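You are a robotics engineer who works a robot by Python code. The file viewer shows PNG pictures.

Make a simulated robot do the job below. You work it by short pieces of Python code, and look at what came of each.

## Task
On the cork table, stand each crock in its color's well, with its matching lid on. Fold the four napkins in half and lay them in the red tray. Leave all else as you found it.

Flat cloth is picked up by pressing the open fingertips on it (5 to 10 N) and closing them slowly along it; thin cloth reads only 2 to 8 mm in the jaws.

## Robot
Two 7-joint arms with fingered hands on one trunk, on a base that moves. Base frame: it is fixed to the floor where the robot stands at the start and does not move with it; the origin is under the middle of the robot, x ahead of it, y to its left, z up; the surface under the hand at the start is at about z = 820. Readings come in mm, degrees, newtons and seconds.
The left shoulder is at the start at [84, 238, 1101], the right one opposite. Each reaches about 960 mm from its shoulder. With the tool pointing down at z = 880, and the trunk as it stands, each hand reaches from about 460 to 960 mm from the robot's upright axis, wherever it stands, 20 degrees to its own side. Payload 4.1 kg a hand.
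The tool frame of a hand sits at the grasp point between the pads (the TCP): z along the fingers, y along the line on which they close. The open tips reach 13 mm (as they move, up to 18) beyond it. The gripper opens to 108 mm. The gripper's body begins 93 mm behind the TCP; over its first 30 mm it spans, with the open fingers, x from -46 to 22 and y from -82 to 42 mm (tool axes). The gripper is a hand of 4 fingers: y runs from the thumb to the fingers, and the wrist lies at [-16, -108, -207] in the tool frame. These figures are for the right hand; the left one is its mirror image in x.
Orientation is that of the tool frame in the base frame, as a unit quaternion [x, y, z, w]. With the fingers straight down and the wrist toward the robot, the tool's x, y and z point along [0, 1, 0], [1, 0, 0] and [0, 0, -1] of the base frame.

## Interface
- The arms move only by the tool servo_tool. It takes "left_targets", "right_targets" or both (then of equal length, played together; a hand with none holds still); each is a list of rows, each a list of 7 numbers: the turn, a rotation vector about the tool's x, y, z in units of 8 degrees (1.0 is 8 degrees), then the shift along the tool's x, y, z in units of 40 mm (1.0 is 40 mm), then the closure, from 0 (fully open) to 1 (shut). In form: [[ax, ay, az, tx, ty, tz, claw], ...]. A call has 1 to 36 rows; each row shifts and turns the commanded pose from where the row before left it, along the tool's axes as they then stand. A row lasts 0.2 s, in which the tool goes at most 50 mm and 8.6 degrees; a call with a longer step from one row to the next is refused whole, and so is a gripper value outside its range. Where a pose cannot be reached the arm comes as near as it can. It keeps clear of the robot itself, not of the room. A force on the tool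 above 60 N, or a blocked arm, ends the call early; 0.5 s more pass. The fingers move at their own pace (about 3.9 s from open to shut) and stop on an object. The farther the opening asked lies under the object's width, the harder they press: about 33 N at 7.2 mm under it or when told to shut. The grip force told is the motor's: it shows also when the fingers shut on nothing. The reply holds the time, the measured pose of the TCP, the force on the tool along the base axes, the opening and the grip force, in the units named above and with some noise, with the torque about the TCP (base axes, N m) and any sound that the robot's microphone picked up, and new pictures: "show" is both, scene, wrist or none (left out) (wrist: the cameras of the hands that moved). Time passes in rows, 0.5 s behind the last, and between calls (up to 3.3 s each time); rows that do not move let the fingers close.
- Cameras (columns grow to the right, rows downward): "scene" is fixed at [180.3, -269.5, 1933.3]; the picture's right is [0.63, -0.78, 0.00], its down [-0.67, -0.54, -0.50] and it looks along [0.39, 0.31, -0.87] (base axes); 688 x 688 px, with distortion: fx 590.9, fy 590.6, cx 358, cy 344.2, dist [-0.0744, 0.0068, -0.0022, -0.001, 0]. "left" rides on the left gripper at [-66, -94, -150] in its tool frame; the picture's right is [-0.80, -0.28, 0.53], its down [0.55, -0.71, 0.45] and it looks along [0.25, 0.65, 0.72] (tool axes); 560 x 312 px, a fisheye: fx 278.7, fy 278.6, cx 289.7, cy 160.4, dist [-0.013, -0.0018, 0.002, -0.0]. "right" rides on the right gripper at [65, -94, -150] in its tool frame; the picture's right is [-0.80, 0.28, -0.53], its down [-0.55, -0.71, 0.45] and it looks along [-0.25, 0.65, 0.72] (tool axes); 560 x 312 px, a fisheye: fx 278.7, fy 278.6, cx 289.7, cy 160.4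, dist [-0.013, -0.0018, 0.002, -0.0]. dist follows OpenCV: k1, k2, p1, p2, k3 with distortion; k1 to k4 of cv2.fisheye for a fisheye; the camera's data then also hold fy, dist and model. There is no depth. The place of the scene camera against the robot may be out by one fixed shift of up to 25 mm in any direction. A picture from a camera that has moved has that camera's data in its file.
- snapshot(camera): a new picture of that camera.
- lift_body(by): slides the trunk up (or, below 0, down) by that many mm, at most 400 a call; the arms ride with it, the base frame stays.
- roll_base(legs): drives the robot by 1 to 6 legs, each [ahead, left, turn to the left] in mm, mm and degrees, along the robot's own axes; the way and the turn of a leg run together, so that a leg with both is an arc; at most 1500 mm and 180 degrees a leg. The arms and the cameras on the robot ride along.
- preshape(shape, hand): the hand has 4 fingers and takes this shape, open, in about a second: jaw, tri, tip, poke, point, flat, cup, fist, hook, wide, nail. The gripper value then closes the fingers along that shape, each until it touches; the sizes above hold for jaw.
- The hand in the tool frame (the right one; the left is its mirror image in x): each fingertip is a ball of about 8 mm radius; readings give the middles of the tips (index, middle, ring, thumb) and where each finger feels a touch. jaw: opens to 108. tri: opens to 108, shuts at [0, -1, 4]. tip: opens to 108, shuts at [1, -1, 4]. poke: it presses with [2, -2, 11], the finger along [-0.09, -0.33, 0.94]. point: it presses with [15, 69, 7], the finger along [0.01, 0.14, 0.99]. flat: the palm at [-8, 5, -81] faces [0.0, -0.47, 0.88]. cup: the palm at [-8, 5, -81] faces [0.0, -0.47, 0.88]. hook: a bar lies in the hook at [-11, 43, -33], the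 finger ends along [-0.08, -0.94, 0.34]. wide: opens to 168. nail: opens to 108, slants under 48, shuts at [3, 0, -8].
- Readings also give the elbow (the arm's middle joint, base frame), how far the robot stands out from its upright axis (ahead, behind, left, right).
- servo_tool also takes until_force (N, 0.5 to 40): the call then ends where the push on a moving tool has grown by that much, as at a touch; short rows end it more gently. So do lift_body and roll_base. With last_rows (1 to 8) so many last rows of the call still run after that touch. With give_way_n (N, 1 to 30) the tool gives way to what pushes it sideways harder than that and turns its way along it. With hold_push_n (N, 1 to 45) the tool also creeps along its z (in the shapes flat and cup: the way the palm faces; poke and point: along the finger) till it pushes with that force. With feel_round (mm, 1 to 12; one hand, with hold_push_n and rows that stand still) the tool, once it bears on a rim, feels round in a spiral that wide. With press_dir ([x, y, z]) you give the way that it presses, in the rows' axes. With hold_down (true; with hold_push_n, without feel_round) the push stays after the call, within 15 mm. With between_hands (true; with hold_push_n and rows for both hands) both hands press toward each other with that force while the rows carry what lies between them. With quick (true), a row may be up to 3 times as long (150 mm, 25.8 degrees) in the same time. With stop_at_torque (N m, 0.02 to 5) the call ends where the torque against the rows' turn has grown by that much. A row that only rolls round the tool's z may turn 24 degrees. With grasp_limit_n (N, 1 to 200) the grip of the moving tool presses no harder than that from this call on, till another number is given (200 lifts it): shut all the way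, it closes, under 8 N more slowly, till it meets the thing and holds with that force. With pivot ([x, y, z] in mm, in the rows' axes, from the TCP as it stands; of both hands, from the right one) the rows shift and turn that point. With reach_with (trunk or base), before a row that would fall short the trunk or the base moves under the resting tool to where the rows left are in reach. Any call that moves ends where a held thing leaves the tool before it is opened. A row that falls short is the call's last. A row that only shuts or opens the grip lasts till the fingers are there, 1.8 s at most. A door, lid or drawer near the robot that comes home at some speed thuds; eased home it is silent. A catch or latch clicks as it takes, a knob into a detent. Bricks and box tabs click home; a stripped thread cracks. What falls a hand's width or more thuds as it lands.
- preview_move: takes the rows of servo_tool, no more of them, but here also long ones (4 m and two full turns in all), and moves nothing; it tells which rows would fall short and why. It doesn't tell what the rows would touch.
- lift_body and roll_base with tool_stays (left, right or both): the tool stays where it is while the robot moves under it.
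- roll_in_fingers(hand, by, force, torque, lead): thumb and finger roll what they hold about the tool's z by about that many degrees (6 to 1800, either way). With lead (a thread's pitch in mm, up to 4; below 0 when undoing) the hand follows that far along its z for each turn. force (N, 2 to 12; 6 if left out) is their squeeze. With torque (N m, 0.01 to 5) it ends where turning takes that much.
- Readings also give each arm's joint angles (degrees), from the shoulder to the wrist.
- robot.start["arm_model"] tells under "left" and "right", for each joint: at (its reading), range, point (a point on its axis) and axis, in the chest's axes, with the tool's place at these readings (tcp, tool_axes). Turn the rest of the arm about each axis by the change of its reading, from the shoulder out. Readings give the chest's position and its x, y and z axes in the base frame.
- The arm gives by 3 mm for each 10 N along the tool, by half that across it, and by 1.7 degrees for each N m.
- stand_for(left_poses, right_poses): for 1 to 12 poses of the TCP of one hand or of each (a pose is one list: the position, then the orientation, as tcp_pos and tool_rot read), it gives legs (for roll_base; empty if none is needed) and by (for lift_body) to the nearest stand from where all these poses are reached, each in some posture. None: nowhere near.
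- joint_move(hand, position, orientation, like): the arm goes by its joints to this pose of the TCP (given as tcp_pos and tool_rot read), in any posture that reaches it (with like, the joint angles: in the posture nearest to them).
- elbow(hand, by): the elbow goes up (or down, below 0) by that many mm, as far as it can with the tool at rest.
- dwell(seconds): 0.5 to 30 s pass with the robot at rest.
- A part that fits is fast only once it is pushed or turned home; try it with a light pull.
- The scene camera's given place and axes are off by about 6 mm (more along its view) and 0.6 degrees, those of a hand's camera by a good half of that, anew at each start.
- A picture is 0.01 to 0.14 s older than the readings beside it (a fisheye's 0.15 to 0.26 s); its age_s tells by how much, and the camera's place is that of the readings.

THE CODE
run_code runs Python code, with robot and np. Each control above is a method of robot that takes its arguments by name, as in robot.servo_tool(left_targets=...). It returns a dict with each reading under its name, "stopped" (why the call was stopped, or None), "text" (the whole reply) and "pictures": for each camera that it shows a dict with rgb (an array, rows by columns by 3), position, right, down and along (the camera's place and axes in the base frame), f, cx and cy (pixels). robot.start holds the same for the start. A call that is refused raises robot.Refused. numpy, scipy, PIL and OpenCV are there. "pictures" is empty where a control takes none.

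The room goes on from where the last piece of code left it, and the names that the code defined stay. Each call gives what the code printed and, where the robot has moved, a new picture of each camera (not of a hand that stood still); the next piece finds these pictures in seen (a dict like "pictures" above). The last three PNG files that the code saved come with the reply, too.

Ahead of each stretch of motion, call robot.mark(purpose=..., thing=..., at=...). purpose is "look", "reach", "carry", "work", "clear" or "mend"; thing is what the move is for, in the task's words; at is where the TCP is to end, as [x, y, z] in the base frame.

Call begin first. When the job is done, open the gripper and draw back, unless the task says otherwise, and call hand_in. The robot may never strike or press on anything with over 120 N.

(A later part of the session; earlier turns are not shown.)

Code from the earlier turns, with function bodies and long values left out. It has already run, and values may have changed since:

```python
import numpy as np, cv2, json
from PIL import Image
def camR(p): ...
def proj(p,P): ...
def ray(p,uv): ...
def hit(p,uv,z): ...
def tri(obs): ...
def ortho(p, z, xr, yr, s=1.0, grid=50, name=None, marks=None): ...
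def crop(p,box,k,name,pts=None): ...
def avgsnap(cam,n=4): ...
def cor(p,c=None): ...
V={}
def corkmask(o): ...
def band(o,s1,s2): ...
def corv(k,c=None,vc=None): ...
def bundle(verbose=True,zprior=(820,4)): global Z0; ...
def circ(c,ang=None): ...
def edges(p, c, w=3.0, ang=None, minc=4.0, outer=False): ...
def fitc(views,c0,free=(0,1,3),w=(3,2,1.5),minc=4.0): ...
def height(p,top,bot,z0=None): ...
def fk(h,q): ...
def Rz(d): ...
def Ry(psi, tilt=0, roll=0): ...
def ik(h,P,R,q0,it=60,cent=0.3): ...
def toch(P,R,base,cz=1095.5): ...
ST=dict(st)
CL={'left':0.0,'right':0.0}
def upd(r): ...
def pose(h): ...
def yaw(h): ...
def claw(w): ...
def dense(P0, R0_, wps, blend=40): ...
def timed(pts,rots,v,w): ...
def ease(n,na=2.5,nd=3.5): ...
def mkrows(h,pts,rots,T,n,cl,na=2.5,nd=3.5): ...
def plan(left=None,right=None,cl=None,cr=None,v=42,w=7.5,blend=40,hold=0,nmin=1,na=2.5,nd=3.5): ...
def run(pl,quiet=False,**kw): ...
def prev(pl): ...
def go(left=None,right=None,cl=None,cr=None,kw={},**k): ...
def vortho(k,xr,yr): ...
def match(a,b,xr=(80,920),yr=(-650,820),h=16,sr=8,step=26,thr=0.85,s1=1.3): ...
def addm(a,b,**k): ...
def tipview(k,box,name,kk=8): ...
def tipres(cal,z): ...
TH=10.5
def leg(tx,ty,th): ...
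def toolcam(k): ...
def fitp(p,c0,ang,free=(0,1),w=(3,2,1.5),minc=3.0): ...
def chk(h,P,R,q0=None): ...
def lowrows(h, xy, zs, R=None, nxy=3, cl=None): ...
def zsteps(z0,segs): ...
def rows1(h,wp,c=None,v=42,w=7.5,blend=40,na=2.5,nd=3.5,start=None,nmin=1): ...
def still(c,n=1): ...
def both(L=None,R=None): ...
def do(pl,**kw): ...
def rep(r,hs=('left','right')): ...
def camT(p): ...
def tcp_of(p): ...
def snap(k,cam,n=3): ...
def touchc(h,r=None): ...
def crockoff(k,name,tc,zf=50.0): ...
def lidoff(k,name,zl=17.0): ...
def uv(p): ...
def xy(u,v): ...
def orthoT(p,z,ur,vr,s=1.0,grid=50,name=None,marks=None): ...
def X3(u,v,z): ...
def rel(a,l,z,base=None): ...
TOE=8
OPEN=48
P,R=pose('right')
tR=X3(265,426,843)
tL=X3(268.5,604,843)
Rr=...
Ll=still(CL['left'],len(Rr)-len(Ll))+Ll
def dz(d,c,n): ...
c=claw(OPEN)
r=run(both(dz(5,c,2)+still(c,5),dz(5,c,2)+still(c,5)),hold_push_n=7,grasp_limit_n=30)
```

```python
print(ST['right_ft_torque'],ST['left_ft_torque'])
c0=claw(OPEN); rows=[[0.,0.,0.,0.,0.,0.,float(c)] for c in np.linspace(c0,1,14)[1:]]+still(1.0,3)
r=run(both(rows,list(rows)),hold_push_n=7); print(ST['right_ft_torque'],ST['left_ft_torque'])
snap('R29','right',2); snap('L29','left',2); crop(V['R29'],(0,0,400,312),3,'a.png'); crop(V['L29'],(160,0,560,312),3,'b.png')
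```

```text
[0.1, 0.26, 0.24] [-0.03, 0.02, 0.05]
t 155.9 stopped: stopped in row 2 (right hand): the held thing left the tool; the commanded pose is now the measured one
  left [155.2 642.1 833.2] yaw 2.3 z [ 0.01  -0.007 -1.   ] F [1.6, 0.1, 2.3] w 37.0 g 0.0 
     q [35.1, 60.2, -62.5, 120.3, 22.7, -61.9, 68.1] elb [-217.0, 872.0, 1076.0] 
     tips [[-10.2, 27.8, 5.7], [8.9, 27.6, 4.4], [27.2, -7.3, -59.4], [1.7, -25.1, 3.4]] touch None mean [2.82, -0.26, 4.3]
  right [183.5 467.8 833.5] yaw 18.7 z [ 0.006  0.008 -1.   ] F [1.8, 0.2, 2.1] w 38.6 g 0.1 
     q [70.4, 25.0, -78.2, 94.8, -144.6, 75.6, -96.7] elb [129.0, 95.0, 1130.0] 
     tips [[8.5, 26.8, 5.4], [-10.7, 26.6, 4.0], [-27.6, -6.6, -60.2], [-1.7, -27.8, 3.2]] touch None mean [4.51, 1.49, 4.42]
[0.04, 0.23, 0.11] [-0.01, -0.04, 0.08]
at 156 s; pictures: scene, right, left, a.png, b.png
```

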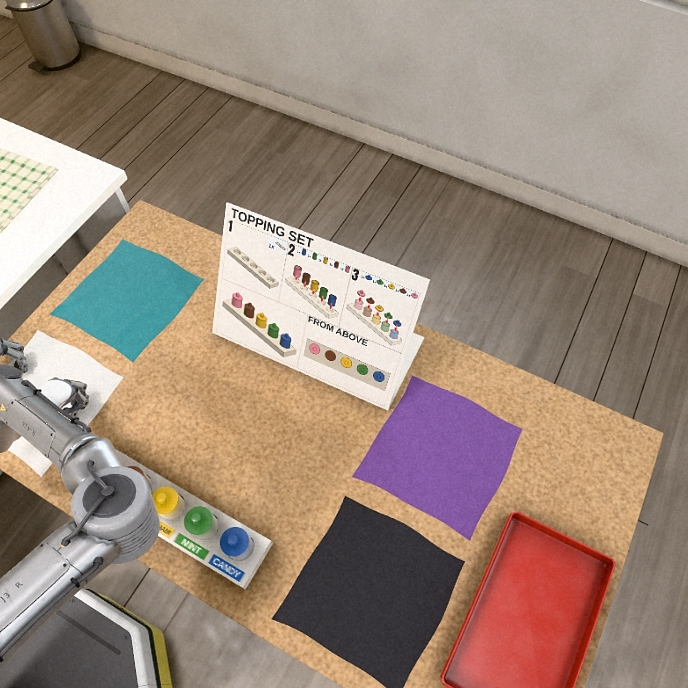

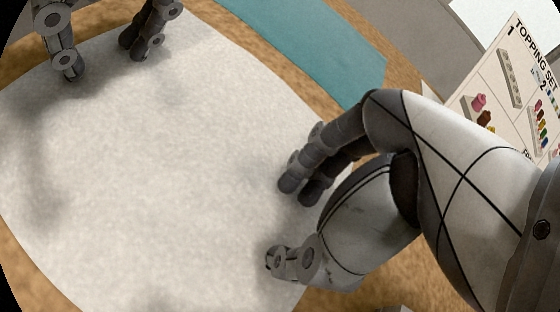

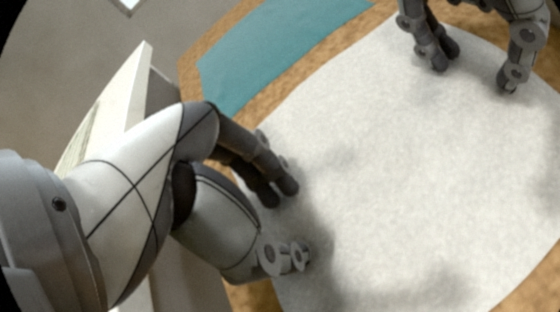

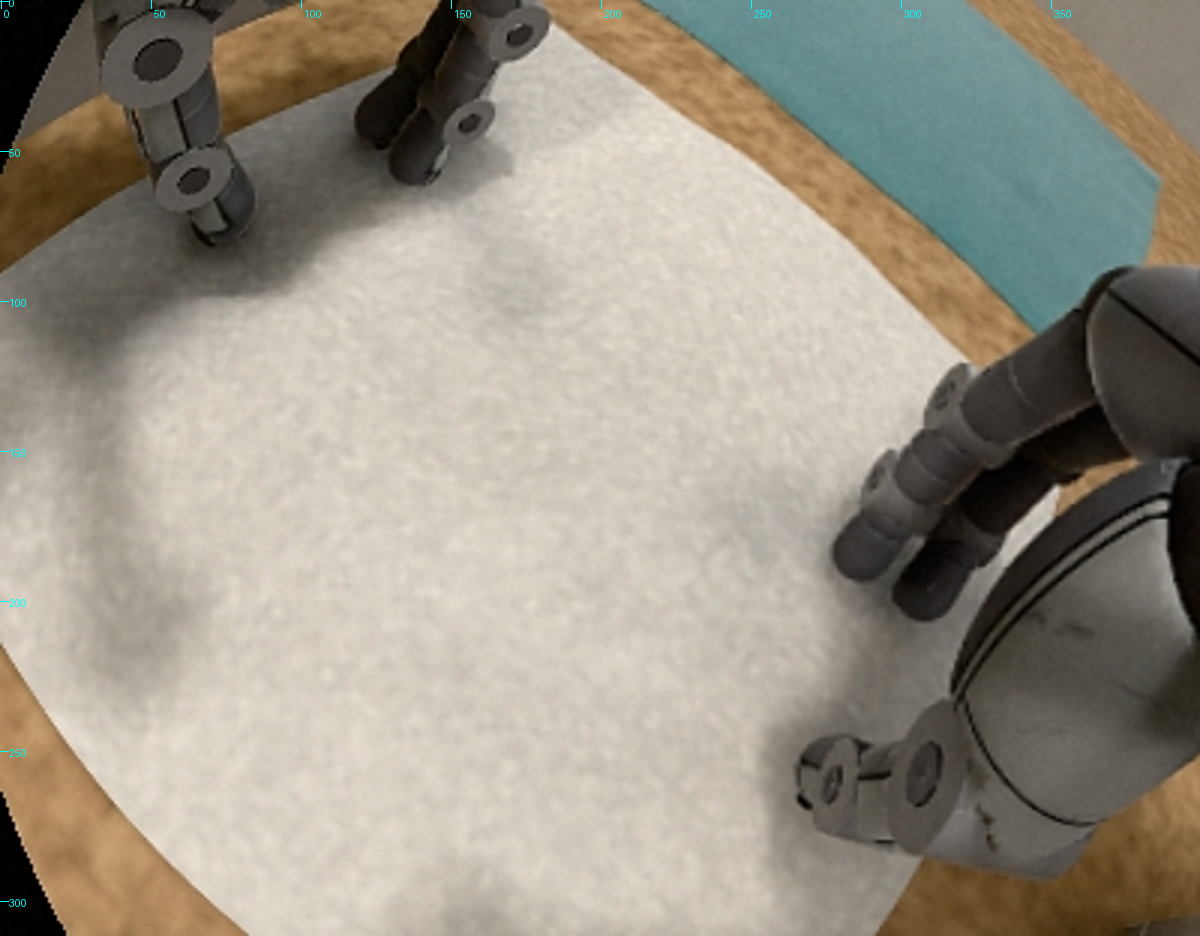

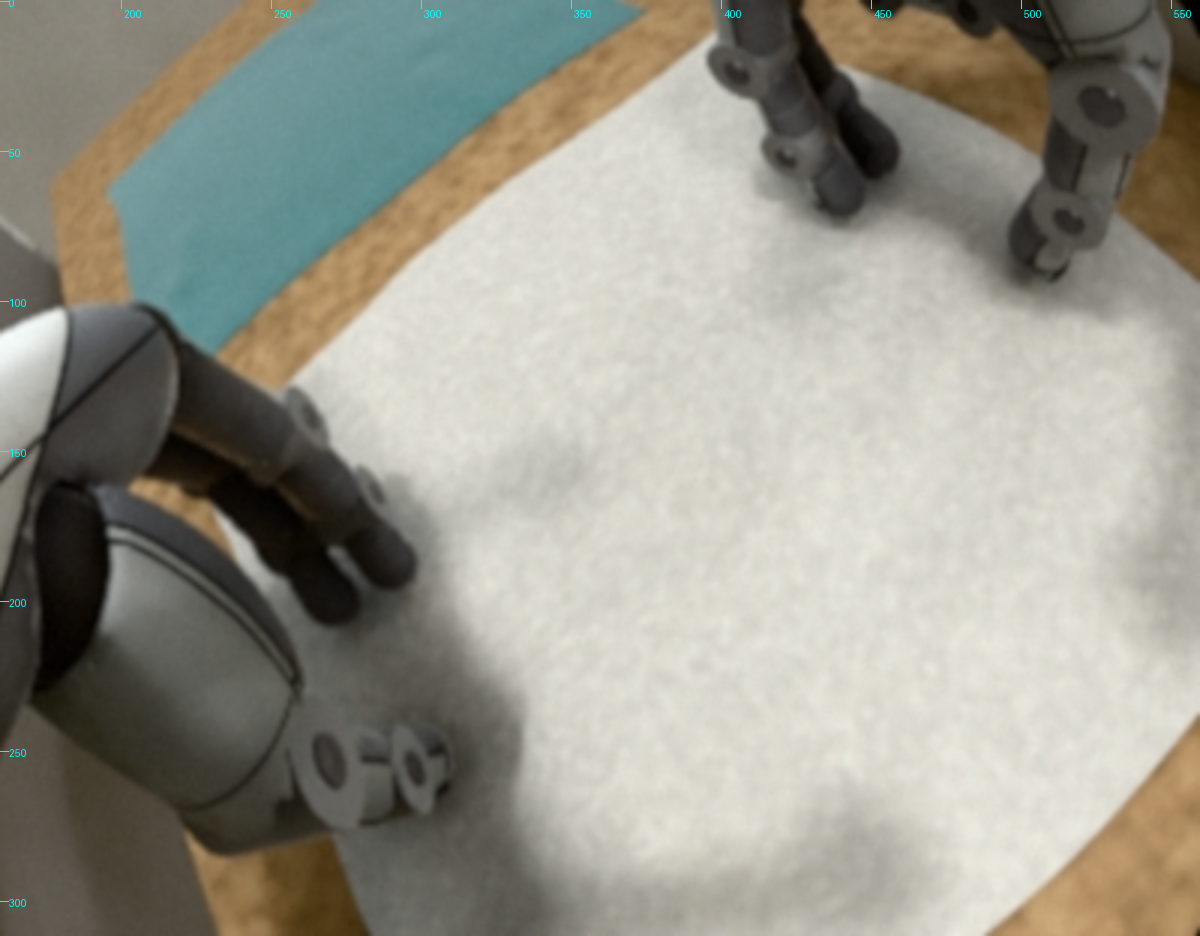

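```python
snap('S29','scene',3)
def side(ims,name):
    Image.fromarray(np.concatenate(ims,1)).save(name)
for a,b,nm in (('R28','R29','a.png'),('L28','L29','b.png'),('S28','S29','c.png')):
    A_=orthoT(corv(a),821,(120,450),(360,680),1.8); B_=orthoT(corv(b),821,(120,450),(360,680),1.8)
    side([A_,B_,np.clip(128+3*(B_.astype(int)*A_.mean()/B_.mean()-A_),0,255).astype(np.uint8)],nm)
```

```text
at 156 s; pictures: a.png, b.png, c.png
```

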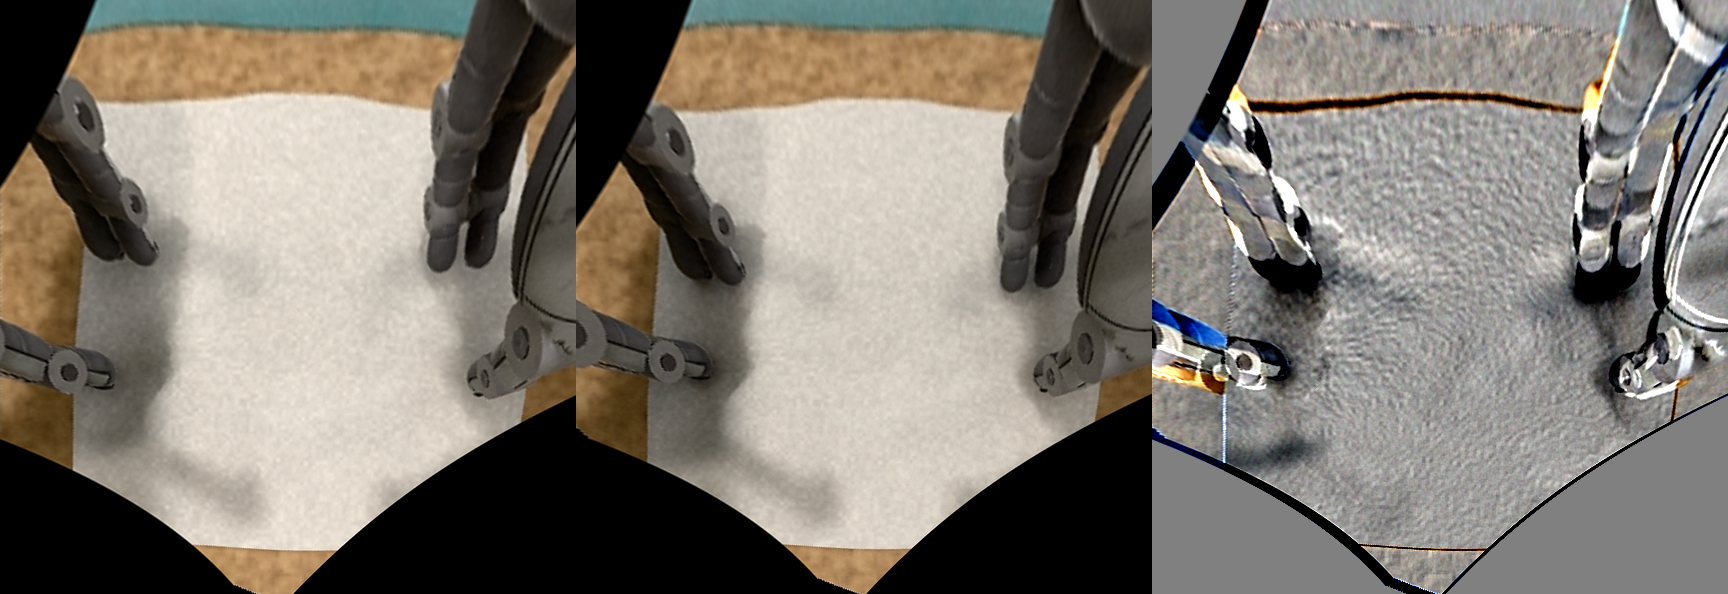

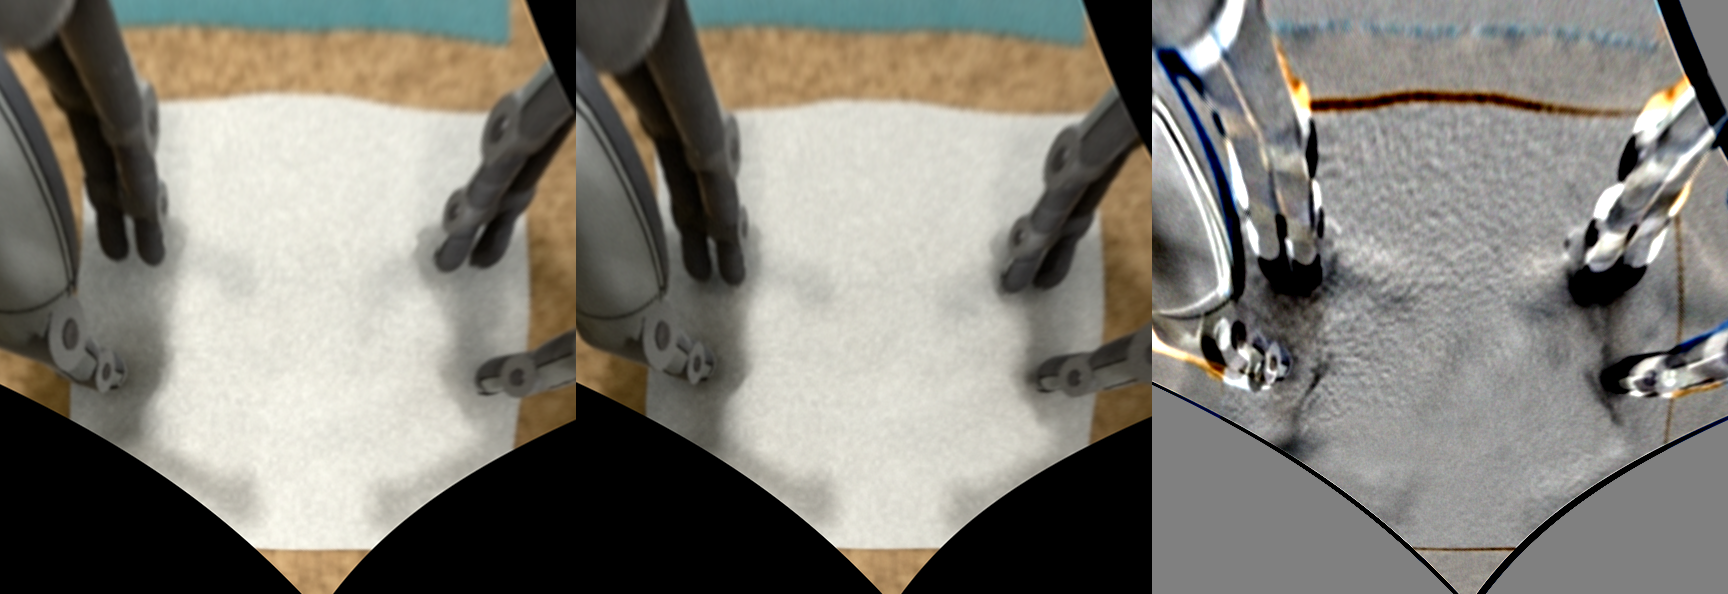

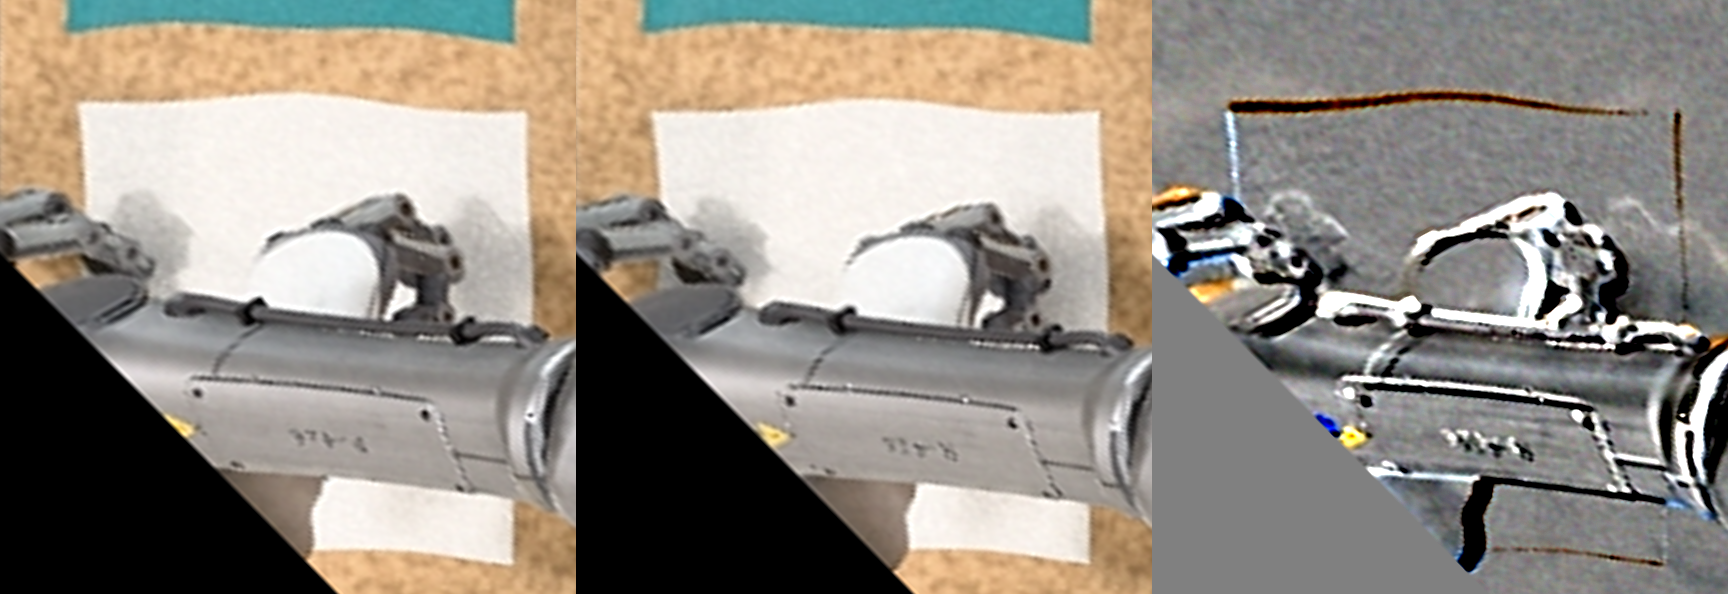

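```python
def ramp(ws): return [[0.,0.,0.,0.,0.,0.,claw(w)] for w in ws]
rows=still(claw(38),4)+ramp([34,30,26,22,18,14,0])+still(1.0,4)
r=run(both(rows,list(rows)),hold_push_n=7); print(ST['right_ft_torque'],ST['left_ft_torque'])
snap('R30','right',2); snap('L30','left',2); snap('S30','scene',2); crop(V['R30'],(0,0,400,312),3,'a.png'); crop(V['L30'],(160,0,560,312),3,'b.png')
side([orthoT(corv(k),821,(120,450),(360,680),1.8) for k in ('L30','R30','S30')],'c.png')
```

```text
t 157.2 stopped: stopped in row 1 (left hand): the held thing left the tool; the commanded pose is now the measured one
  left [156.7 642.8 832.8] yaw 2.3 z [ 0.01  -0.007 -1.   ] F [0.2, 1.3, 2.8] w 37.8 g 0.1 
     q [35.2, 60.0, -62.4, 120.1, 22.8, -61.9, 67.9] elb [-217.0, 872.0, 1076.0] 
     tips [[-10.1, 27.9, 4.1], [9.3, 26.1, 3.6], [27.2, -7.2, -59.7], [1.7, -26.2, 3.4]] touch [None, None, None, [-1.8, -30.3, 13.2]] mean None
  right [183.9 468.8 833.9] yaw 18.8 z [-0.001  0.006 -1.   ] F [2.8, 0.8, -0.7] w 38.6 g 0.1 
     q [70.5, 24.9, -78.1, 94.4, -144.0, 75.4, -97.1] elb [129.0, 96.0, 1131.0] 
     tips [[8.5, 26.8, 5.4], [-9.6, 26.0, 4.0], [-27.6, -6.6, -60.2], [-2.5, -26.8, 2.6]] touch None mean None
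[0.11, 0.29, 0.11] [-0.11, 0.04, 0.02]
settled by [-0.   0.2  0.5]
at 157 s; pictures: scene, a.png, b.png, c.png
```

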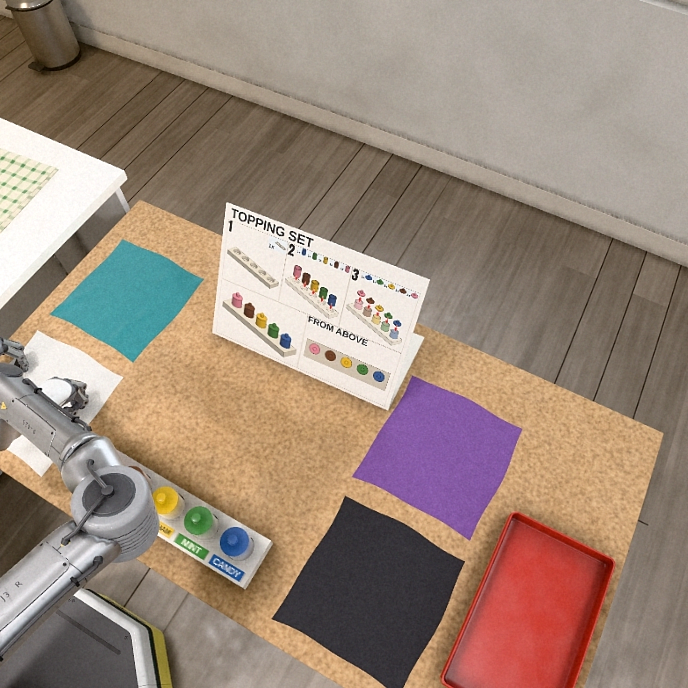

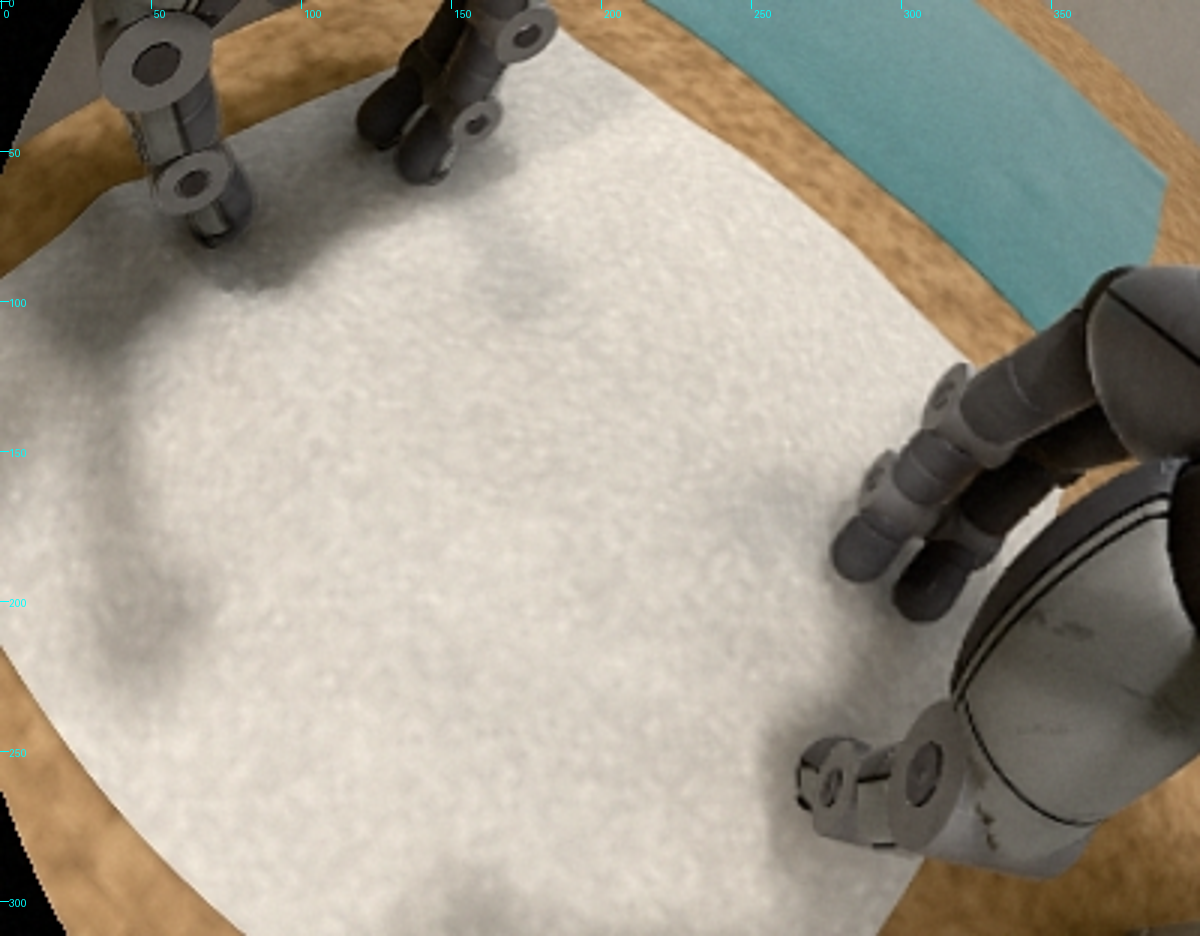

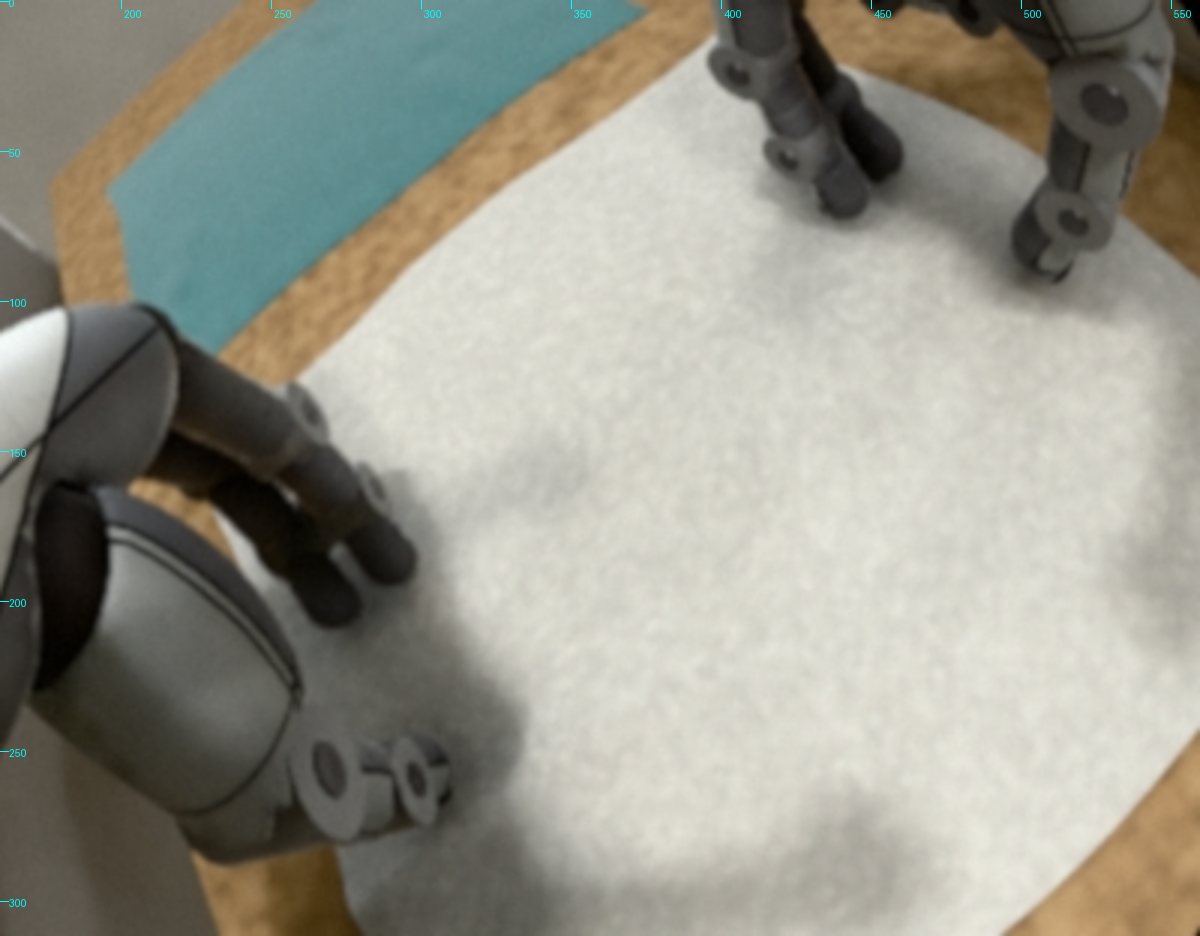

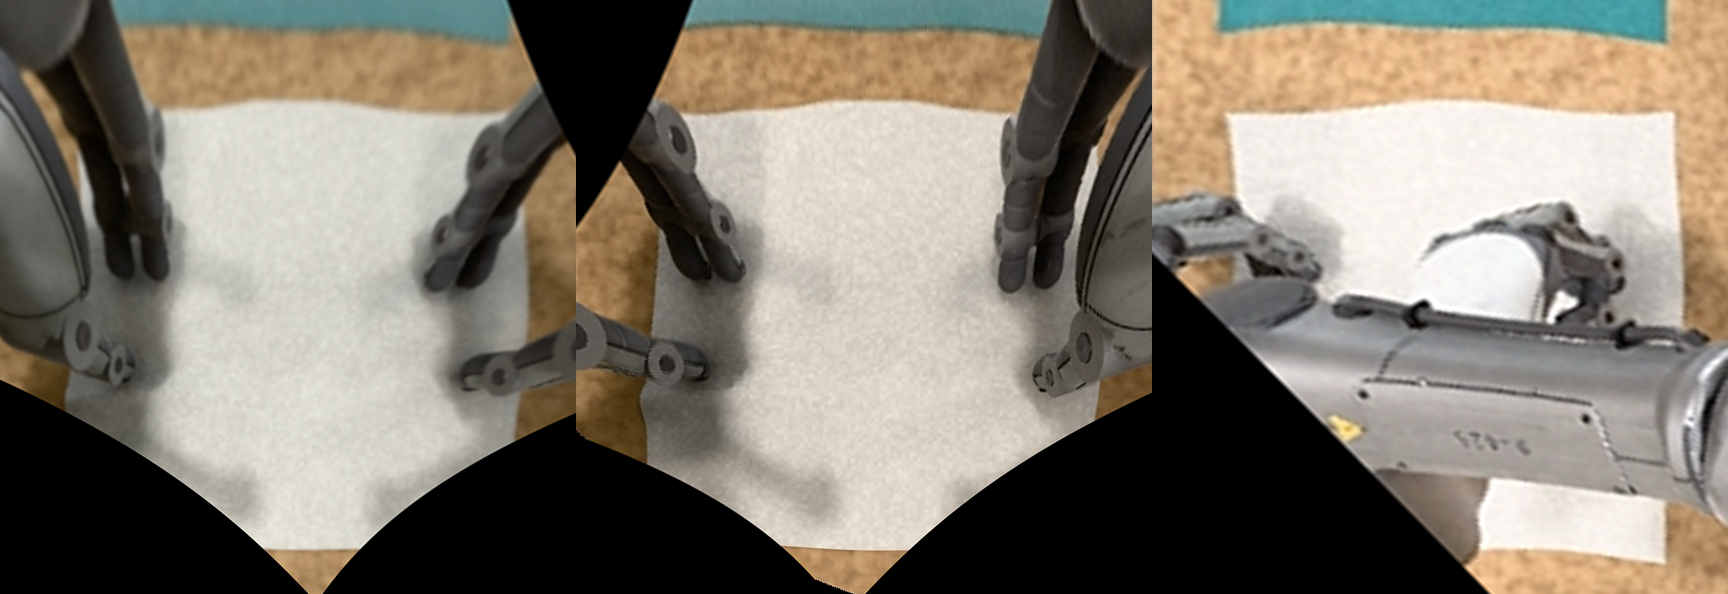

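```python
robot.mark(purpose='mend',thing='white napkin: set the fingertips anew',at=list(map(float,X3(265,426,834))))
OPEN=58; LEAN=1.2
tL=X3(266,604,839.5); tR=X3(264,426,839.5)
def reseat(h,t,psi):
    P,R=pose(h); return rows1(h,[([P[0],P[1],840],R),(t,Ry(psi,LEAN))],c=lambda i,n: claw(38) if i<2 else claw(OPEN),v=4,w=1,blend=3,na=1,nd=1,nmin=4)+still(claw(OPEN),3)
r=run(both(reseat('left',tL,TH-TOE),reseat('right',tR,TH+TOE))); print(ST['left_ft_torque'],ST['right_ft_torque'])
if r['stopped'] is None:
    c=claw(OPEN); robot.mark(purpose='work',thing='white napkin: pinch along its middle',at=list(map(float,X3(264,426,833))))
    r=run(both(dz(3,c,1)+still(c,7),dz(3,c,1)+still(c,7)),hold_push_n=9); print(ST['left_ft_torque'],ST['right_ft_torque'])
snap('R31','right',2); snap('L31','left',2); snap('S31','scene',2)
side([orthoT(corv(k),821,(120,450),(360,680),1.8) for k in ('L31','R31','S31')],'c.png')
```

```text
t 158.9 stopped: None
  left [151.7 642.2 837.2] yaw 2.4 z [ 0.016  0.002 -1.   ] F [0.4, 1.8, -0.7] w 55.3 g 0.1 
     q [34.7, 60.5, -62.2, 121.6, 21.8, -62.8, 68.4] elb [-220.0, 873.0, 1077.0] 
     tips [[-9.4, 36.2, 4.2], [8.9, 36.0, 5.1], [27.2, -7.2, -59.7], [4.5, -37.4, 3.1]] touch None mean [0.39, 1.73, -0.81]
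  right [182.4 466.9 838.9] yaw 18.3 z [ 0.015  0.007 -1.   ] F [0.1, 0.3, -1.0] w 56.4 g 0.0 
     q [70.9, 25.1, -78.2, 95.9, -144.8, 76.8, -95.8] elb [130.0, 96.0, 1134.0] 
     tips [[10.1, 37.6, 5.3], [-9.3, 36.6, 4.3], [-27.6, -6.6, -60.2], [-4.2, -37.0, 2.7]] touch None mean [0.2, 0.31, -0.97]
[-0.13, 0.02, -0.08] [0.14, -0.06, 0.02]
t 160.9 stopped: None
  left [151.8 642.5 833.1] yaw 2.5 z [ 0.018  0.005 -1.   ] F [-0.4, 3.7, 9.1] w 58.1 g 0.1 
     q [34.3, 60.1, -62.2, 120.8, 21.4, -62.5, 68.3] elb [-220.0, 872.0, 1074.0] 
     tips [[-10.2, 36.0, 4.1], [9.7, 37.7, 5.7], [27.2, -7.2, -59.7], [4.5, -37.4, 3.1]] touch [None, None, None, [-0.1, -42.4, 12.7]] mean [-0.51, 4.25, 9.66]
  right [182.9 466.6 833.5] yaw 18.6 z [ 0.015  0.007 -1.   ] F [2.1, -1.3, 8.0] w 58.1 g 0.0 
     q [70.5, 24.9, -78.6, 95.0, -145.0, 76.0, -96.1] elb [129.0, 96.0, 1131.0] 
     tips [[10.1, 37.6, 5.3], [-9.3, 36.6, 4.3], [-27.6, -6.6, -60.2], [-4.2, -37.0, 2.7]] touch [None, None, None, [0.5, -40.9, 12.9]] mean [1.77, -1.65, 8.77]
[-0.1, 0.25, -0.08] [0.09, 0.27, 0.17]
at 161 s; pictures: scene, right, left, c.png
```

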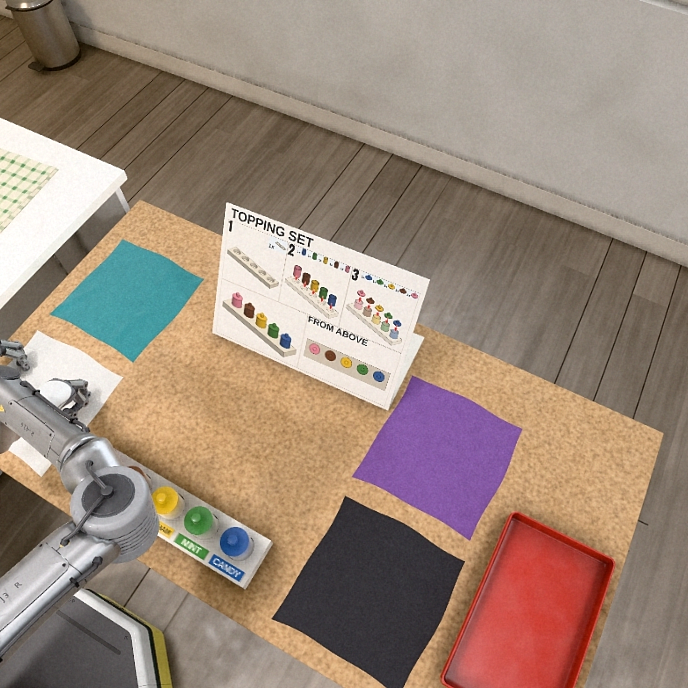

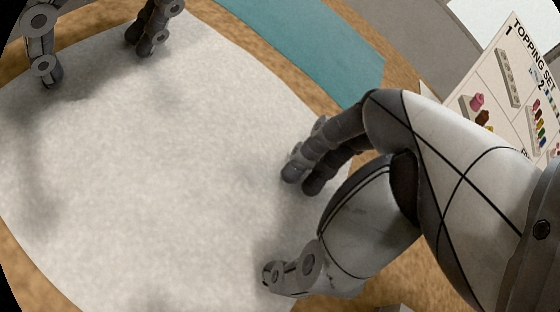

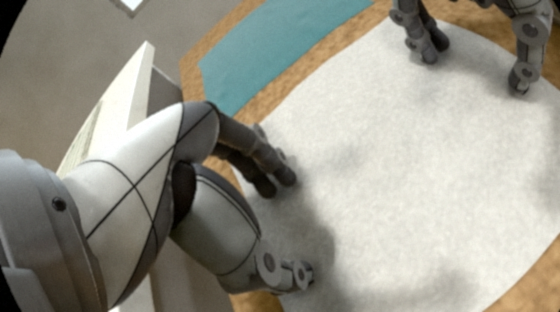

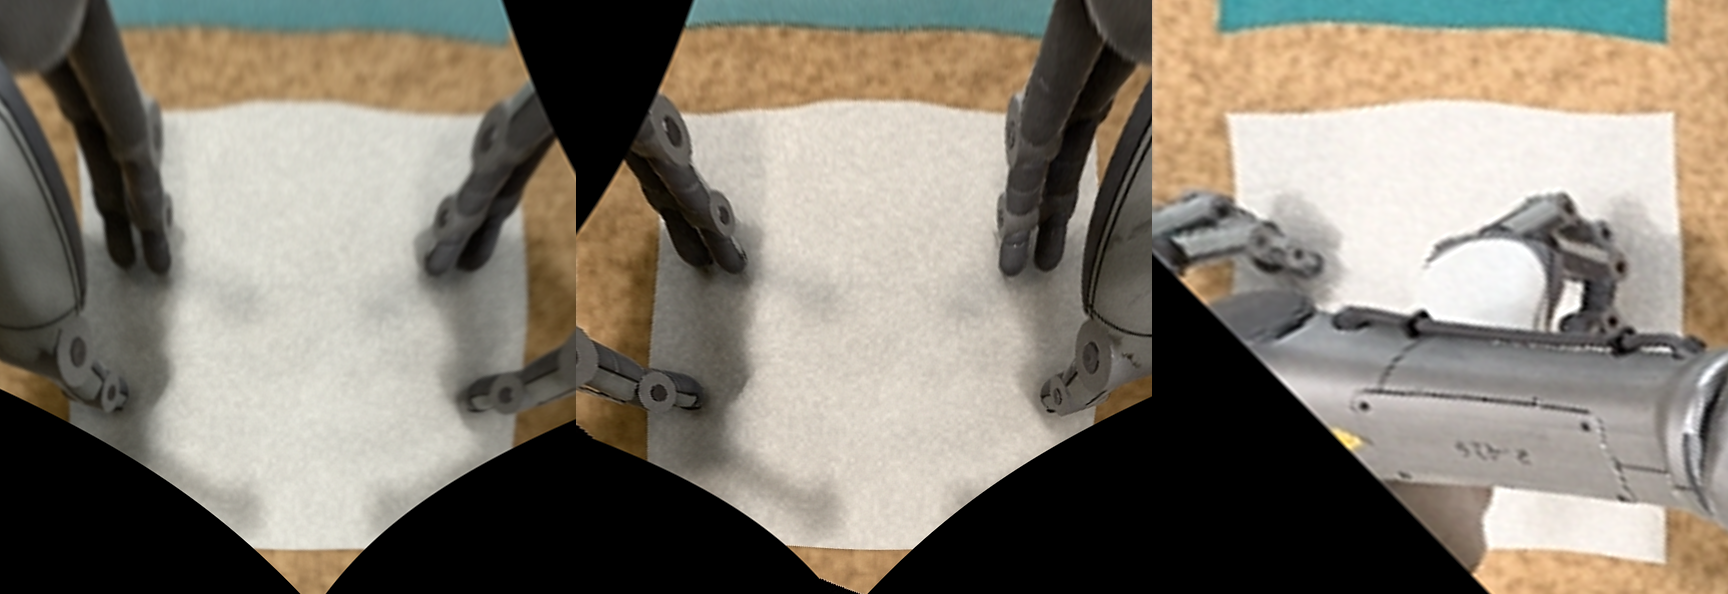

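```python
rows=ramp([54,50,46,42,38,34,30,26,22,18,14,0])+still(1.0,2)
r=run(both(rows,list(rows))); print(ST['left_ft_torque'],ST['right_ft_torque'])
snap('R32','right',2); snap('L32','left',2); snap('S32','scene',2); crop(V['R32'],(0,0,400,312),3,'a.png'); crop(V['L32'],(160,0,560,312),3,'b.png')
side([orthoT(corv(k),821,(120,450),(360,680),1.8) for k in ('L32','R32','S32')],'c.png')
```

```text
t 162.4 stopped: stopped in row 2 (left hand): the held thing left the tool; the commanded pose is now the measured one
  left [153.5 642.3 833.6] yaw 2.8 z [ 0.026 -0.002 -1.   ] F [0.2, 1.9, 1.7] w 53.4 g 0.1 
     q [34.0, 60.0, -61.9, 121.0, 20.7, -62.3, 68.8] elb [-222.0, 872.0, 1072.0] 
     tips [[-9.9, 35.3, 5.1], [8.9, 33.0, 4.2], [27.2, -7.2, -59.7], [4.5, -37.4, 3.1]] touch [None, None, None, [-0.5, -40.9, 13.6]] mean [-0.68, 2.86, 7.67]
  right [184.  467.9 833.7] yaw 18.2 z [ 0.021  0.009 -1.   ] F [1.4, 0.5, 0.8] w 54.3 g 0.1 
     q [70.6, 24.9, -78.6, 95.3, -145.5, 76.2, -95.5] elb [129.0, 97.0, 1131.0] 
     tips [[9.8, 32.6, 3.9], [-9.0, 33.1, 3.6], [-27.6, -6.6, -60.2], [-4.0, -39.5, 2.9]] touch None mean [1.05, -0.82, 6.6]
[-0.15, -0.2, -0.03] [0.11, 0.07, -0.05]
at 163 s; pictures: scene, right, left, a.png, b.png, c.png
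```

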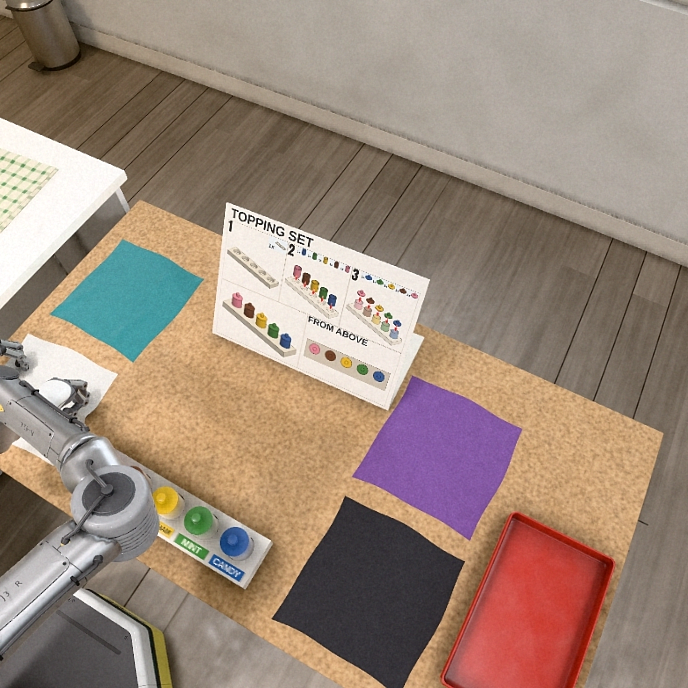

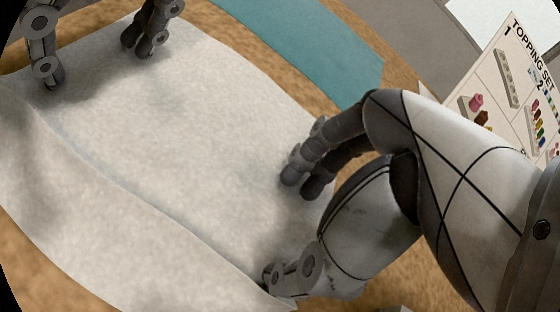

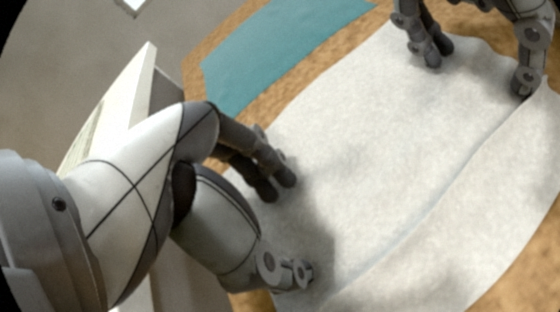

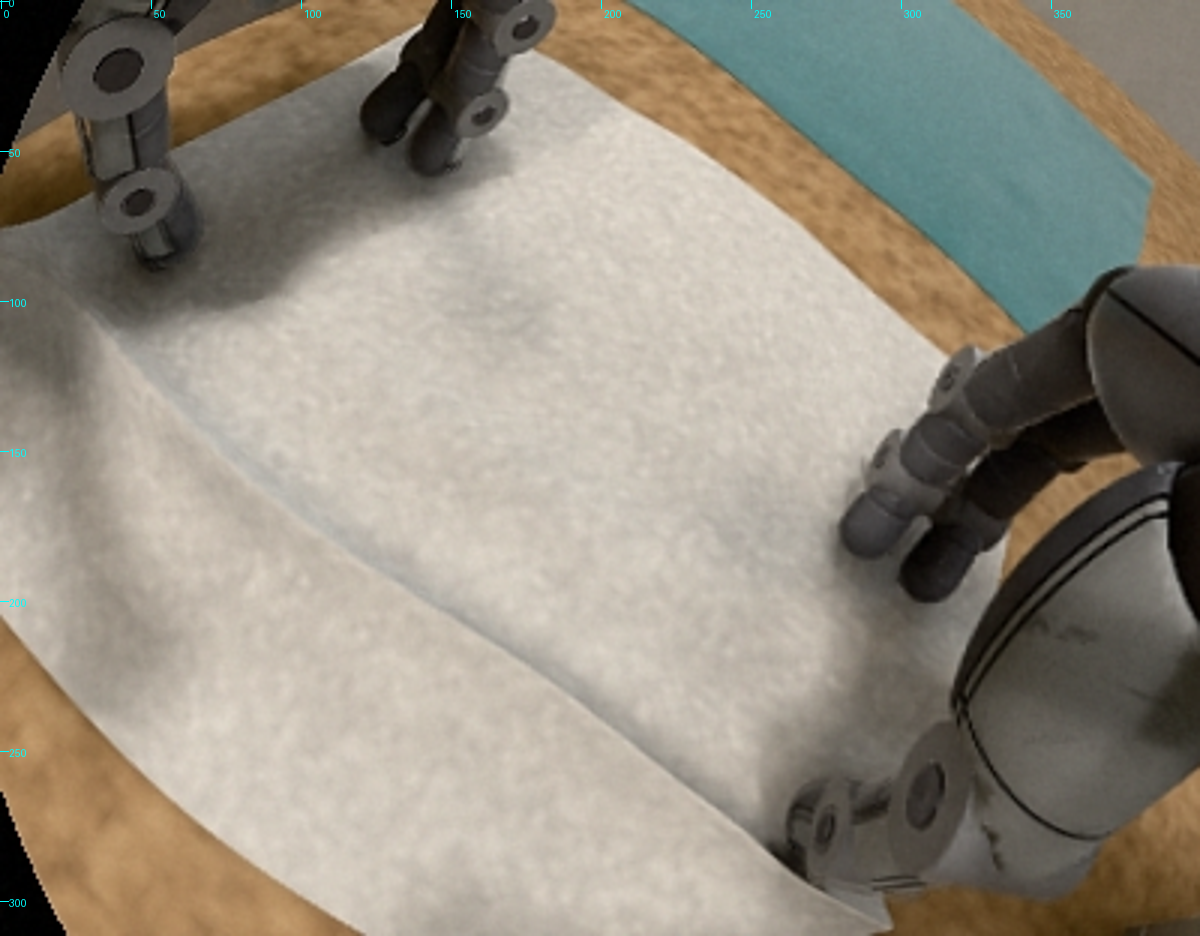

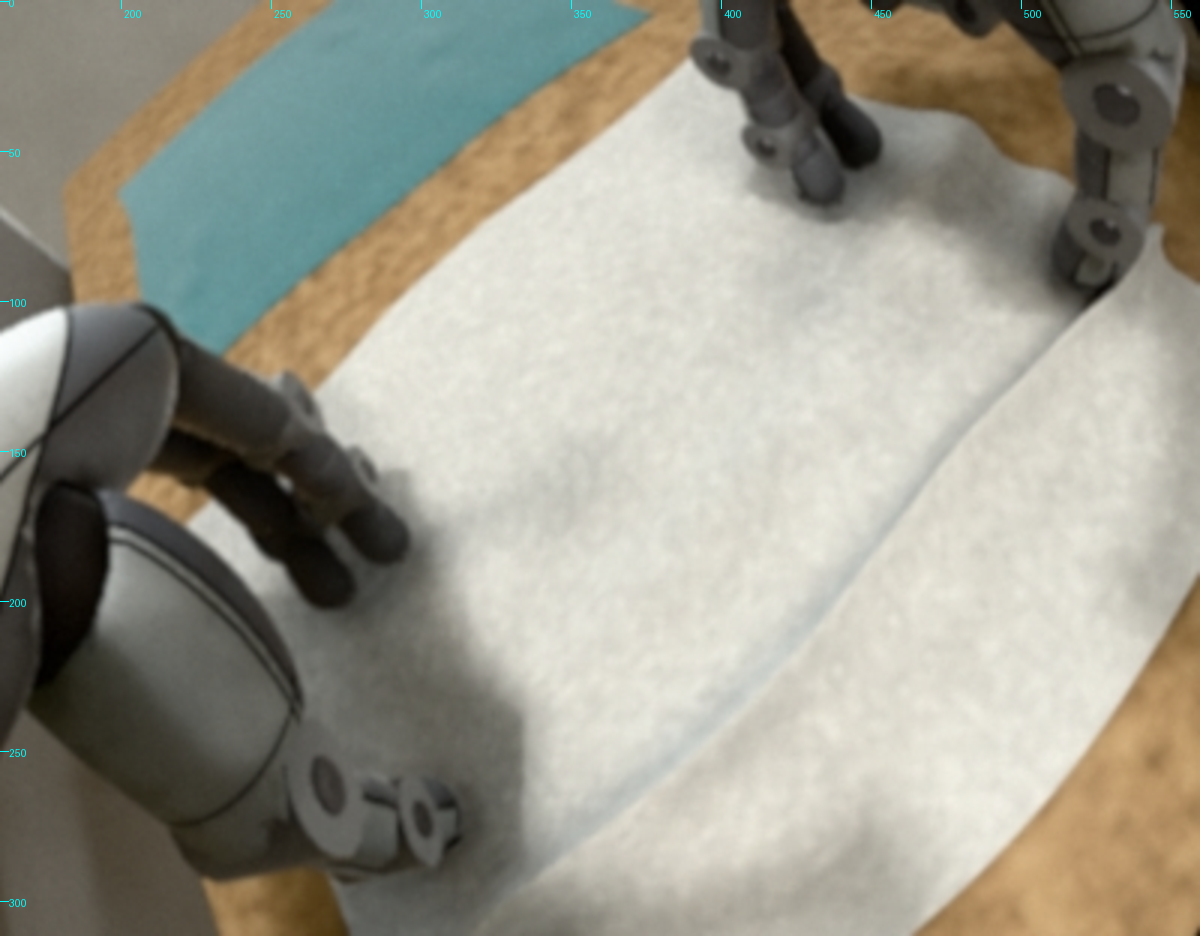

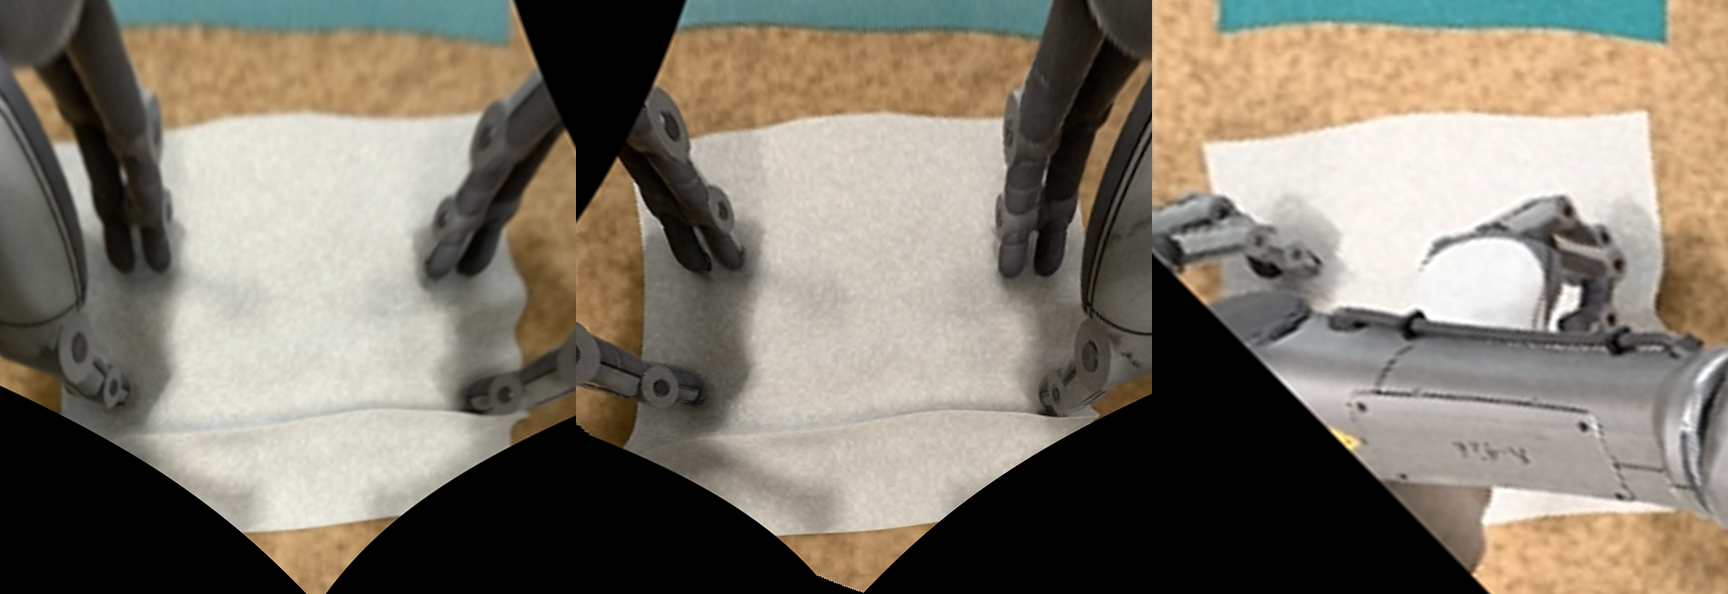

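```python
robot.mark(purpose='mend',thing='white napkin: set the fingertips anew',at=list(map(float,X3(263,430,846))))
OPEN=50; LEAN=-0.5
def reseat(h,t,psi,c=None):
    P,R=pose(h); return rows1(h,[([P[0],P[1],t[2]],None),(t,Ry(psi,LEAN))],c=c,v=6,w=1.5,blend=4,na=1,nd=1.5,nmin=4)
r=run(both(reseat('left',X3(260,610,850),TH-TOE+2,claw(54)),reseat('right',X3(264,432,850),TH+TOE+2,claw(54))))
snap('R33','right',2); snap('L33','left',2); snap('S33','scene',2); crop(V['R33'],(0,0,400,312),3,'a.png'); crop(V['L33'],(160,0,560,312),3,'b.png')
side([orthoT(corv(k),821,(120,450),(360,680),1.8) for k in ('L33','R33','S33')],'c.png')
```

```text
t 164.4 stopped: None
  left [144.2 646.9 848.3] yaw 4.6 z [-0.004  0.001 -1.   ] F [-0.9, 0.8, -0.5] w 54.0 g 0.0 
     q [34.9, 61.5, -61.1, 123.7, 23.8, -66.1, 69.7] elb [-222.0, 877.0, 1083.0] 
     tips [[-8.6, 34.7, 5.2], [8.8, 34.3, 3.7], [27.2, -7.2, -59.7], [3.3, -35.2, 2.6]] touch None mean None
  right [181.4 472.5 848.7] yaw 20.4 z [-0.004  0.001 -1.   ] F [-0.6, -1.9, -1.2] w 54.1 g 0.0 
     q [72.1, 25.3, -77.9, 95.3, -142.0, 75.5, -98.3] elb [132.0, 98.0, 1142.0] 
     tips [[9.7, 34.8, 4.1], [-9.0, 35.4, 3.5], [-27.6, -6.6, -60.2], [-2.8, -35.5, 2.5]] touch None mean None
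at 164 s; pictures: scene, right, left, a.png, b.png, c.png
```

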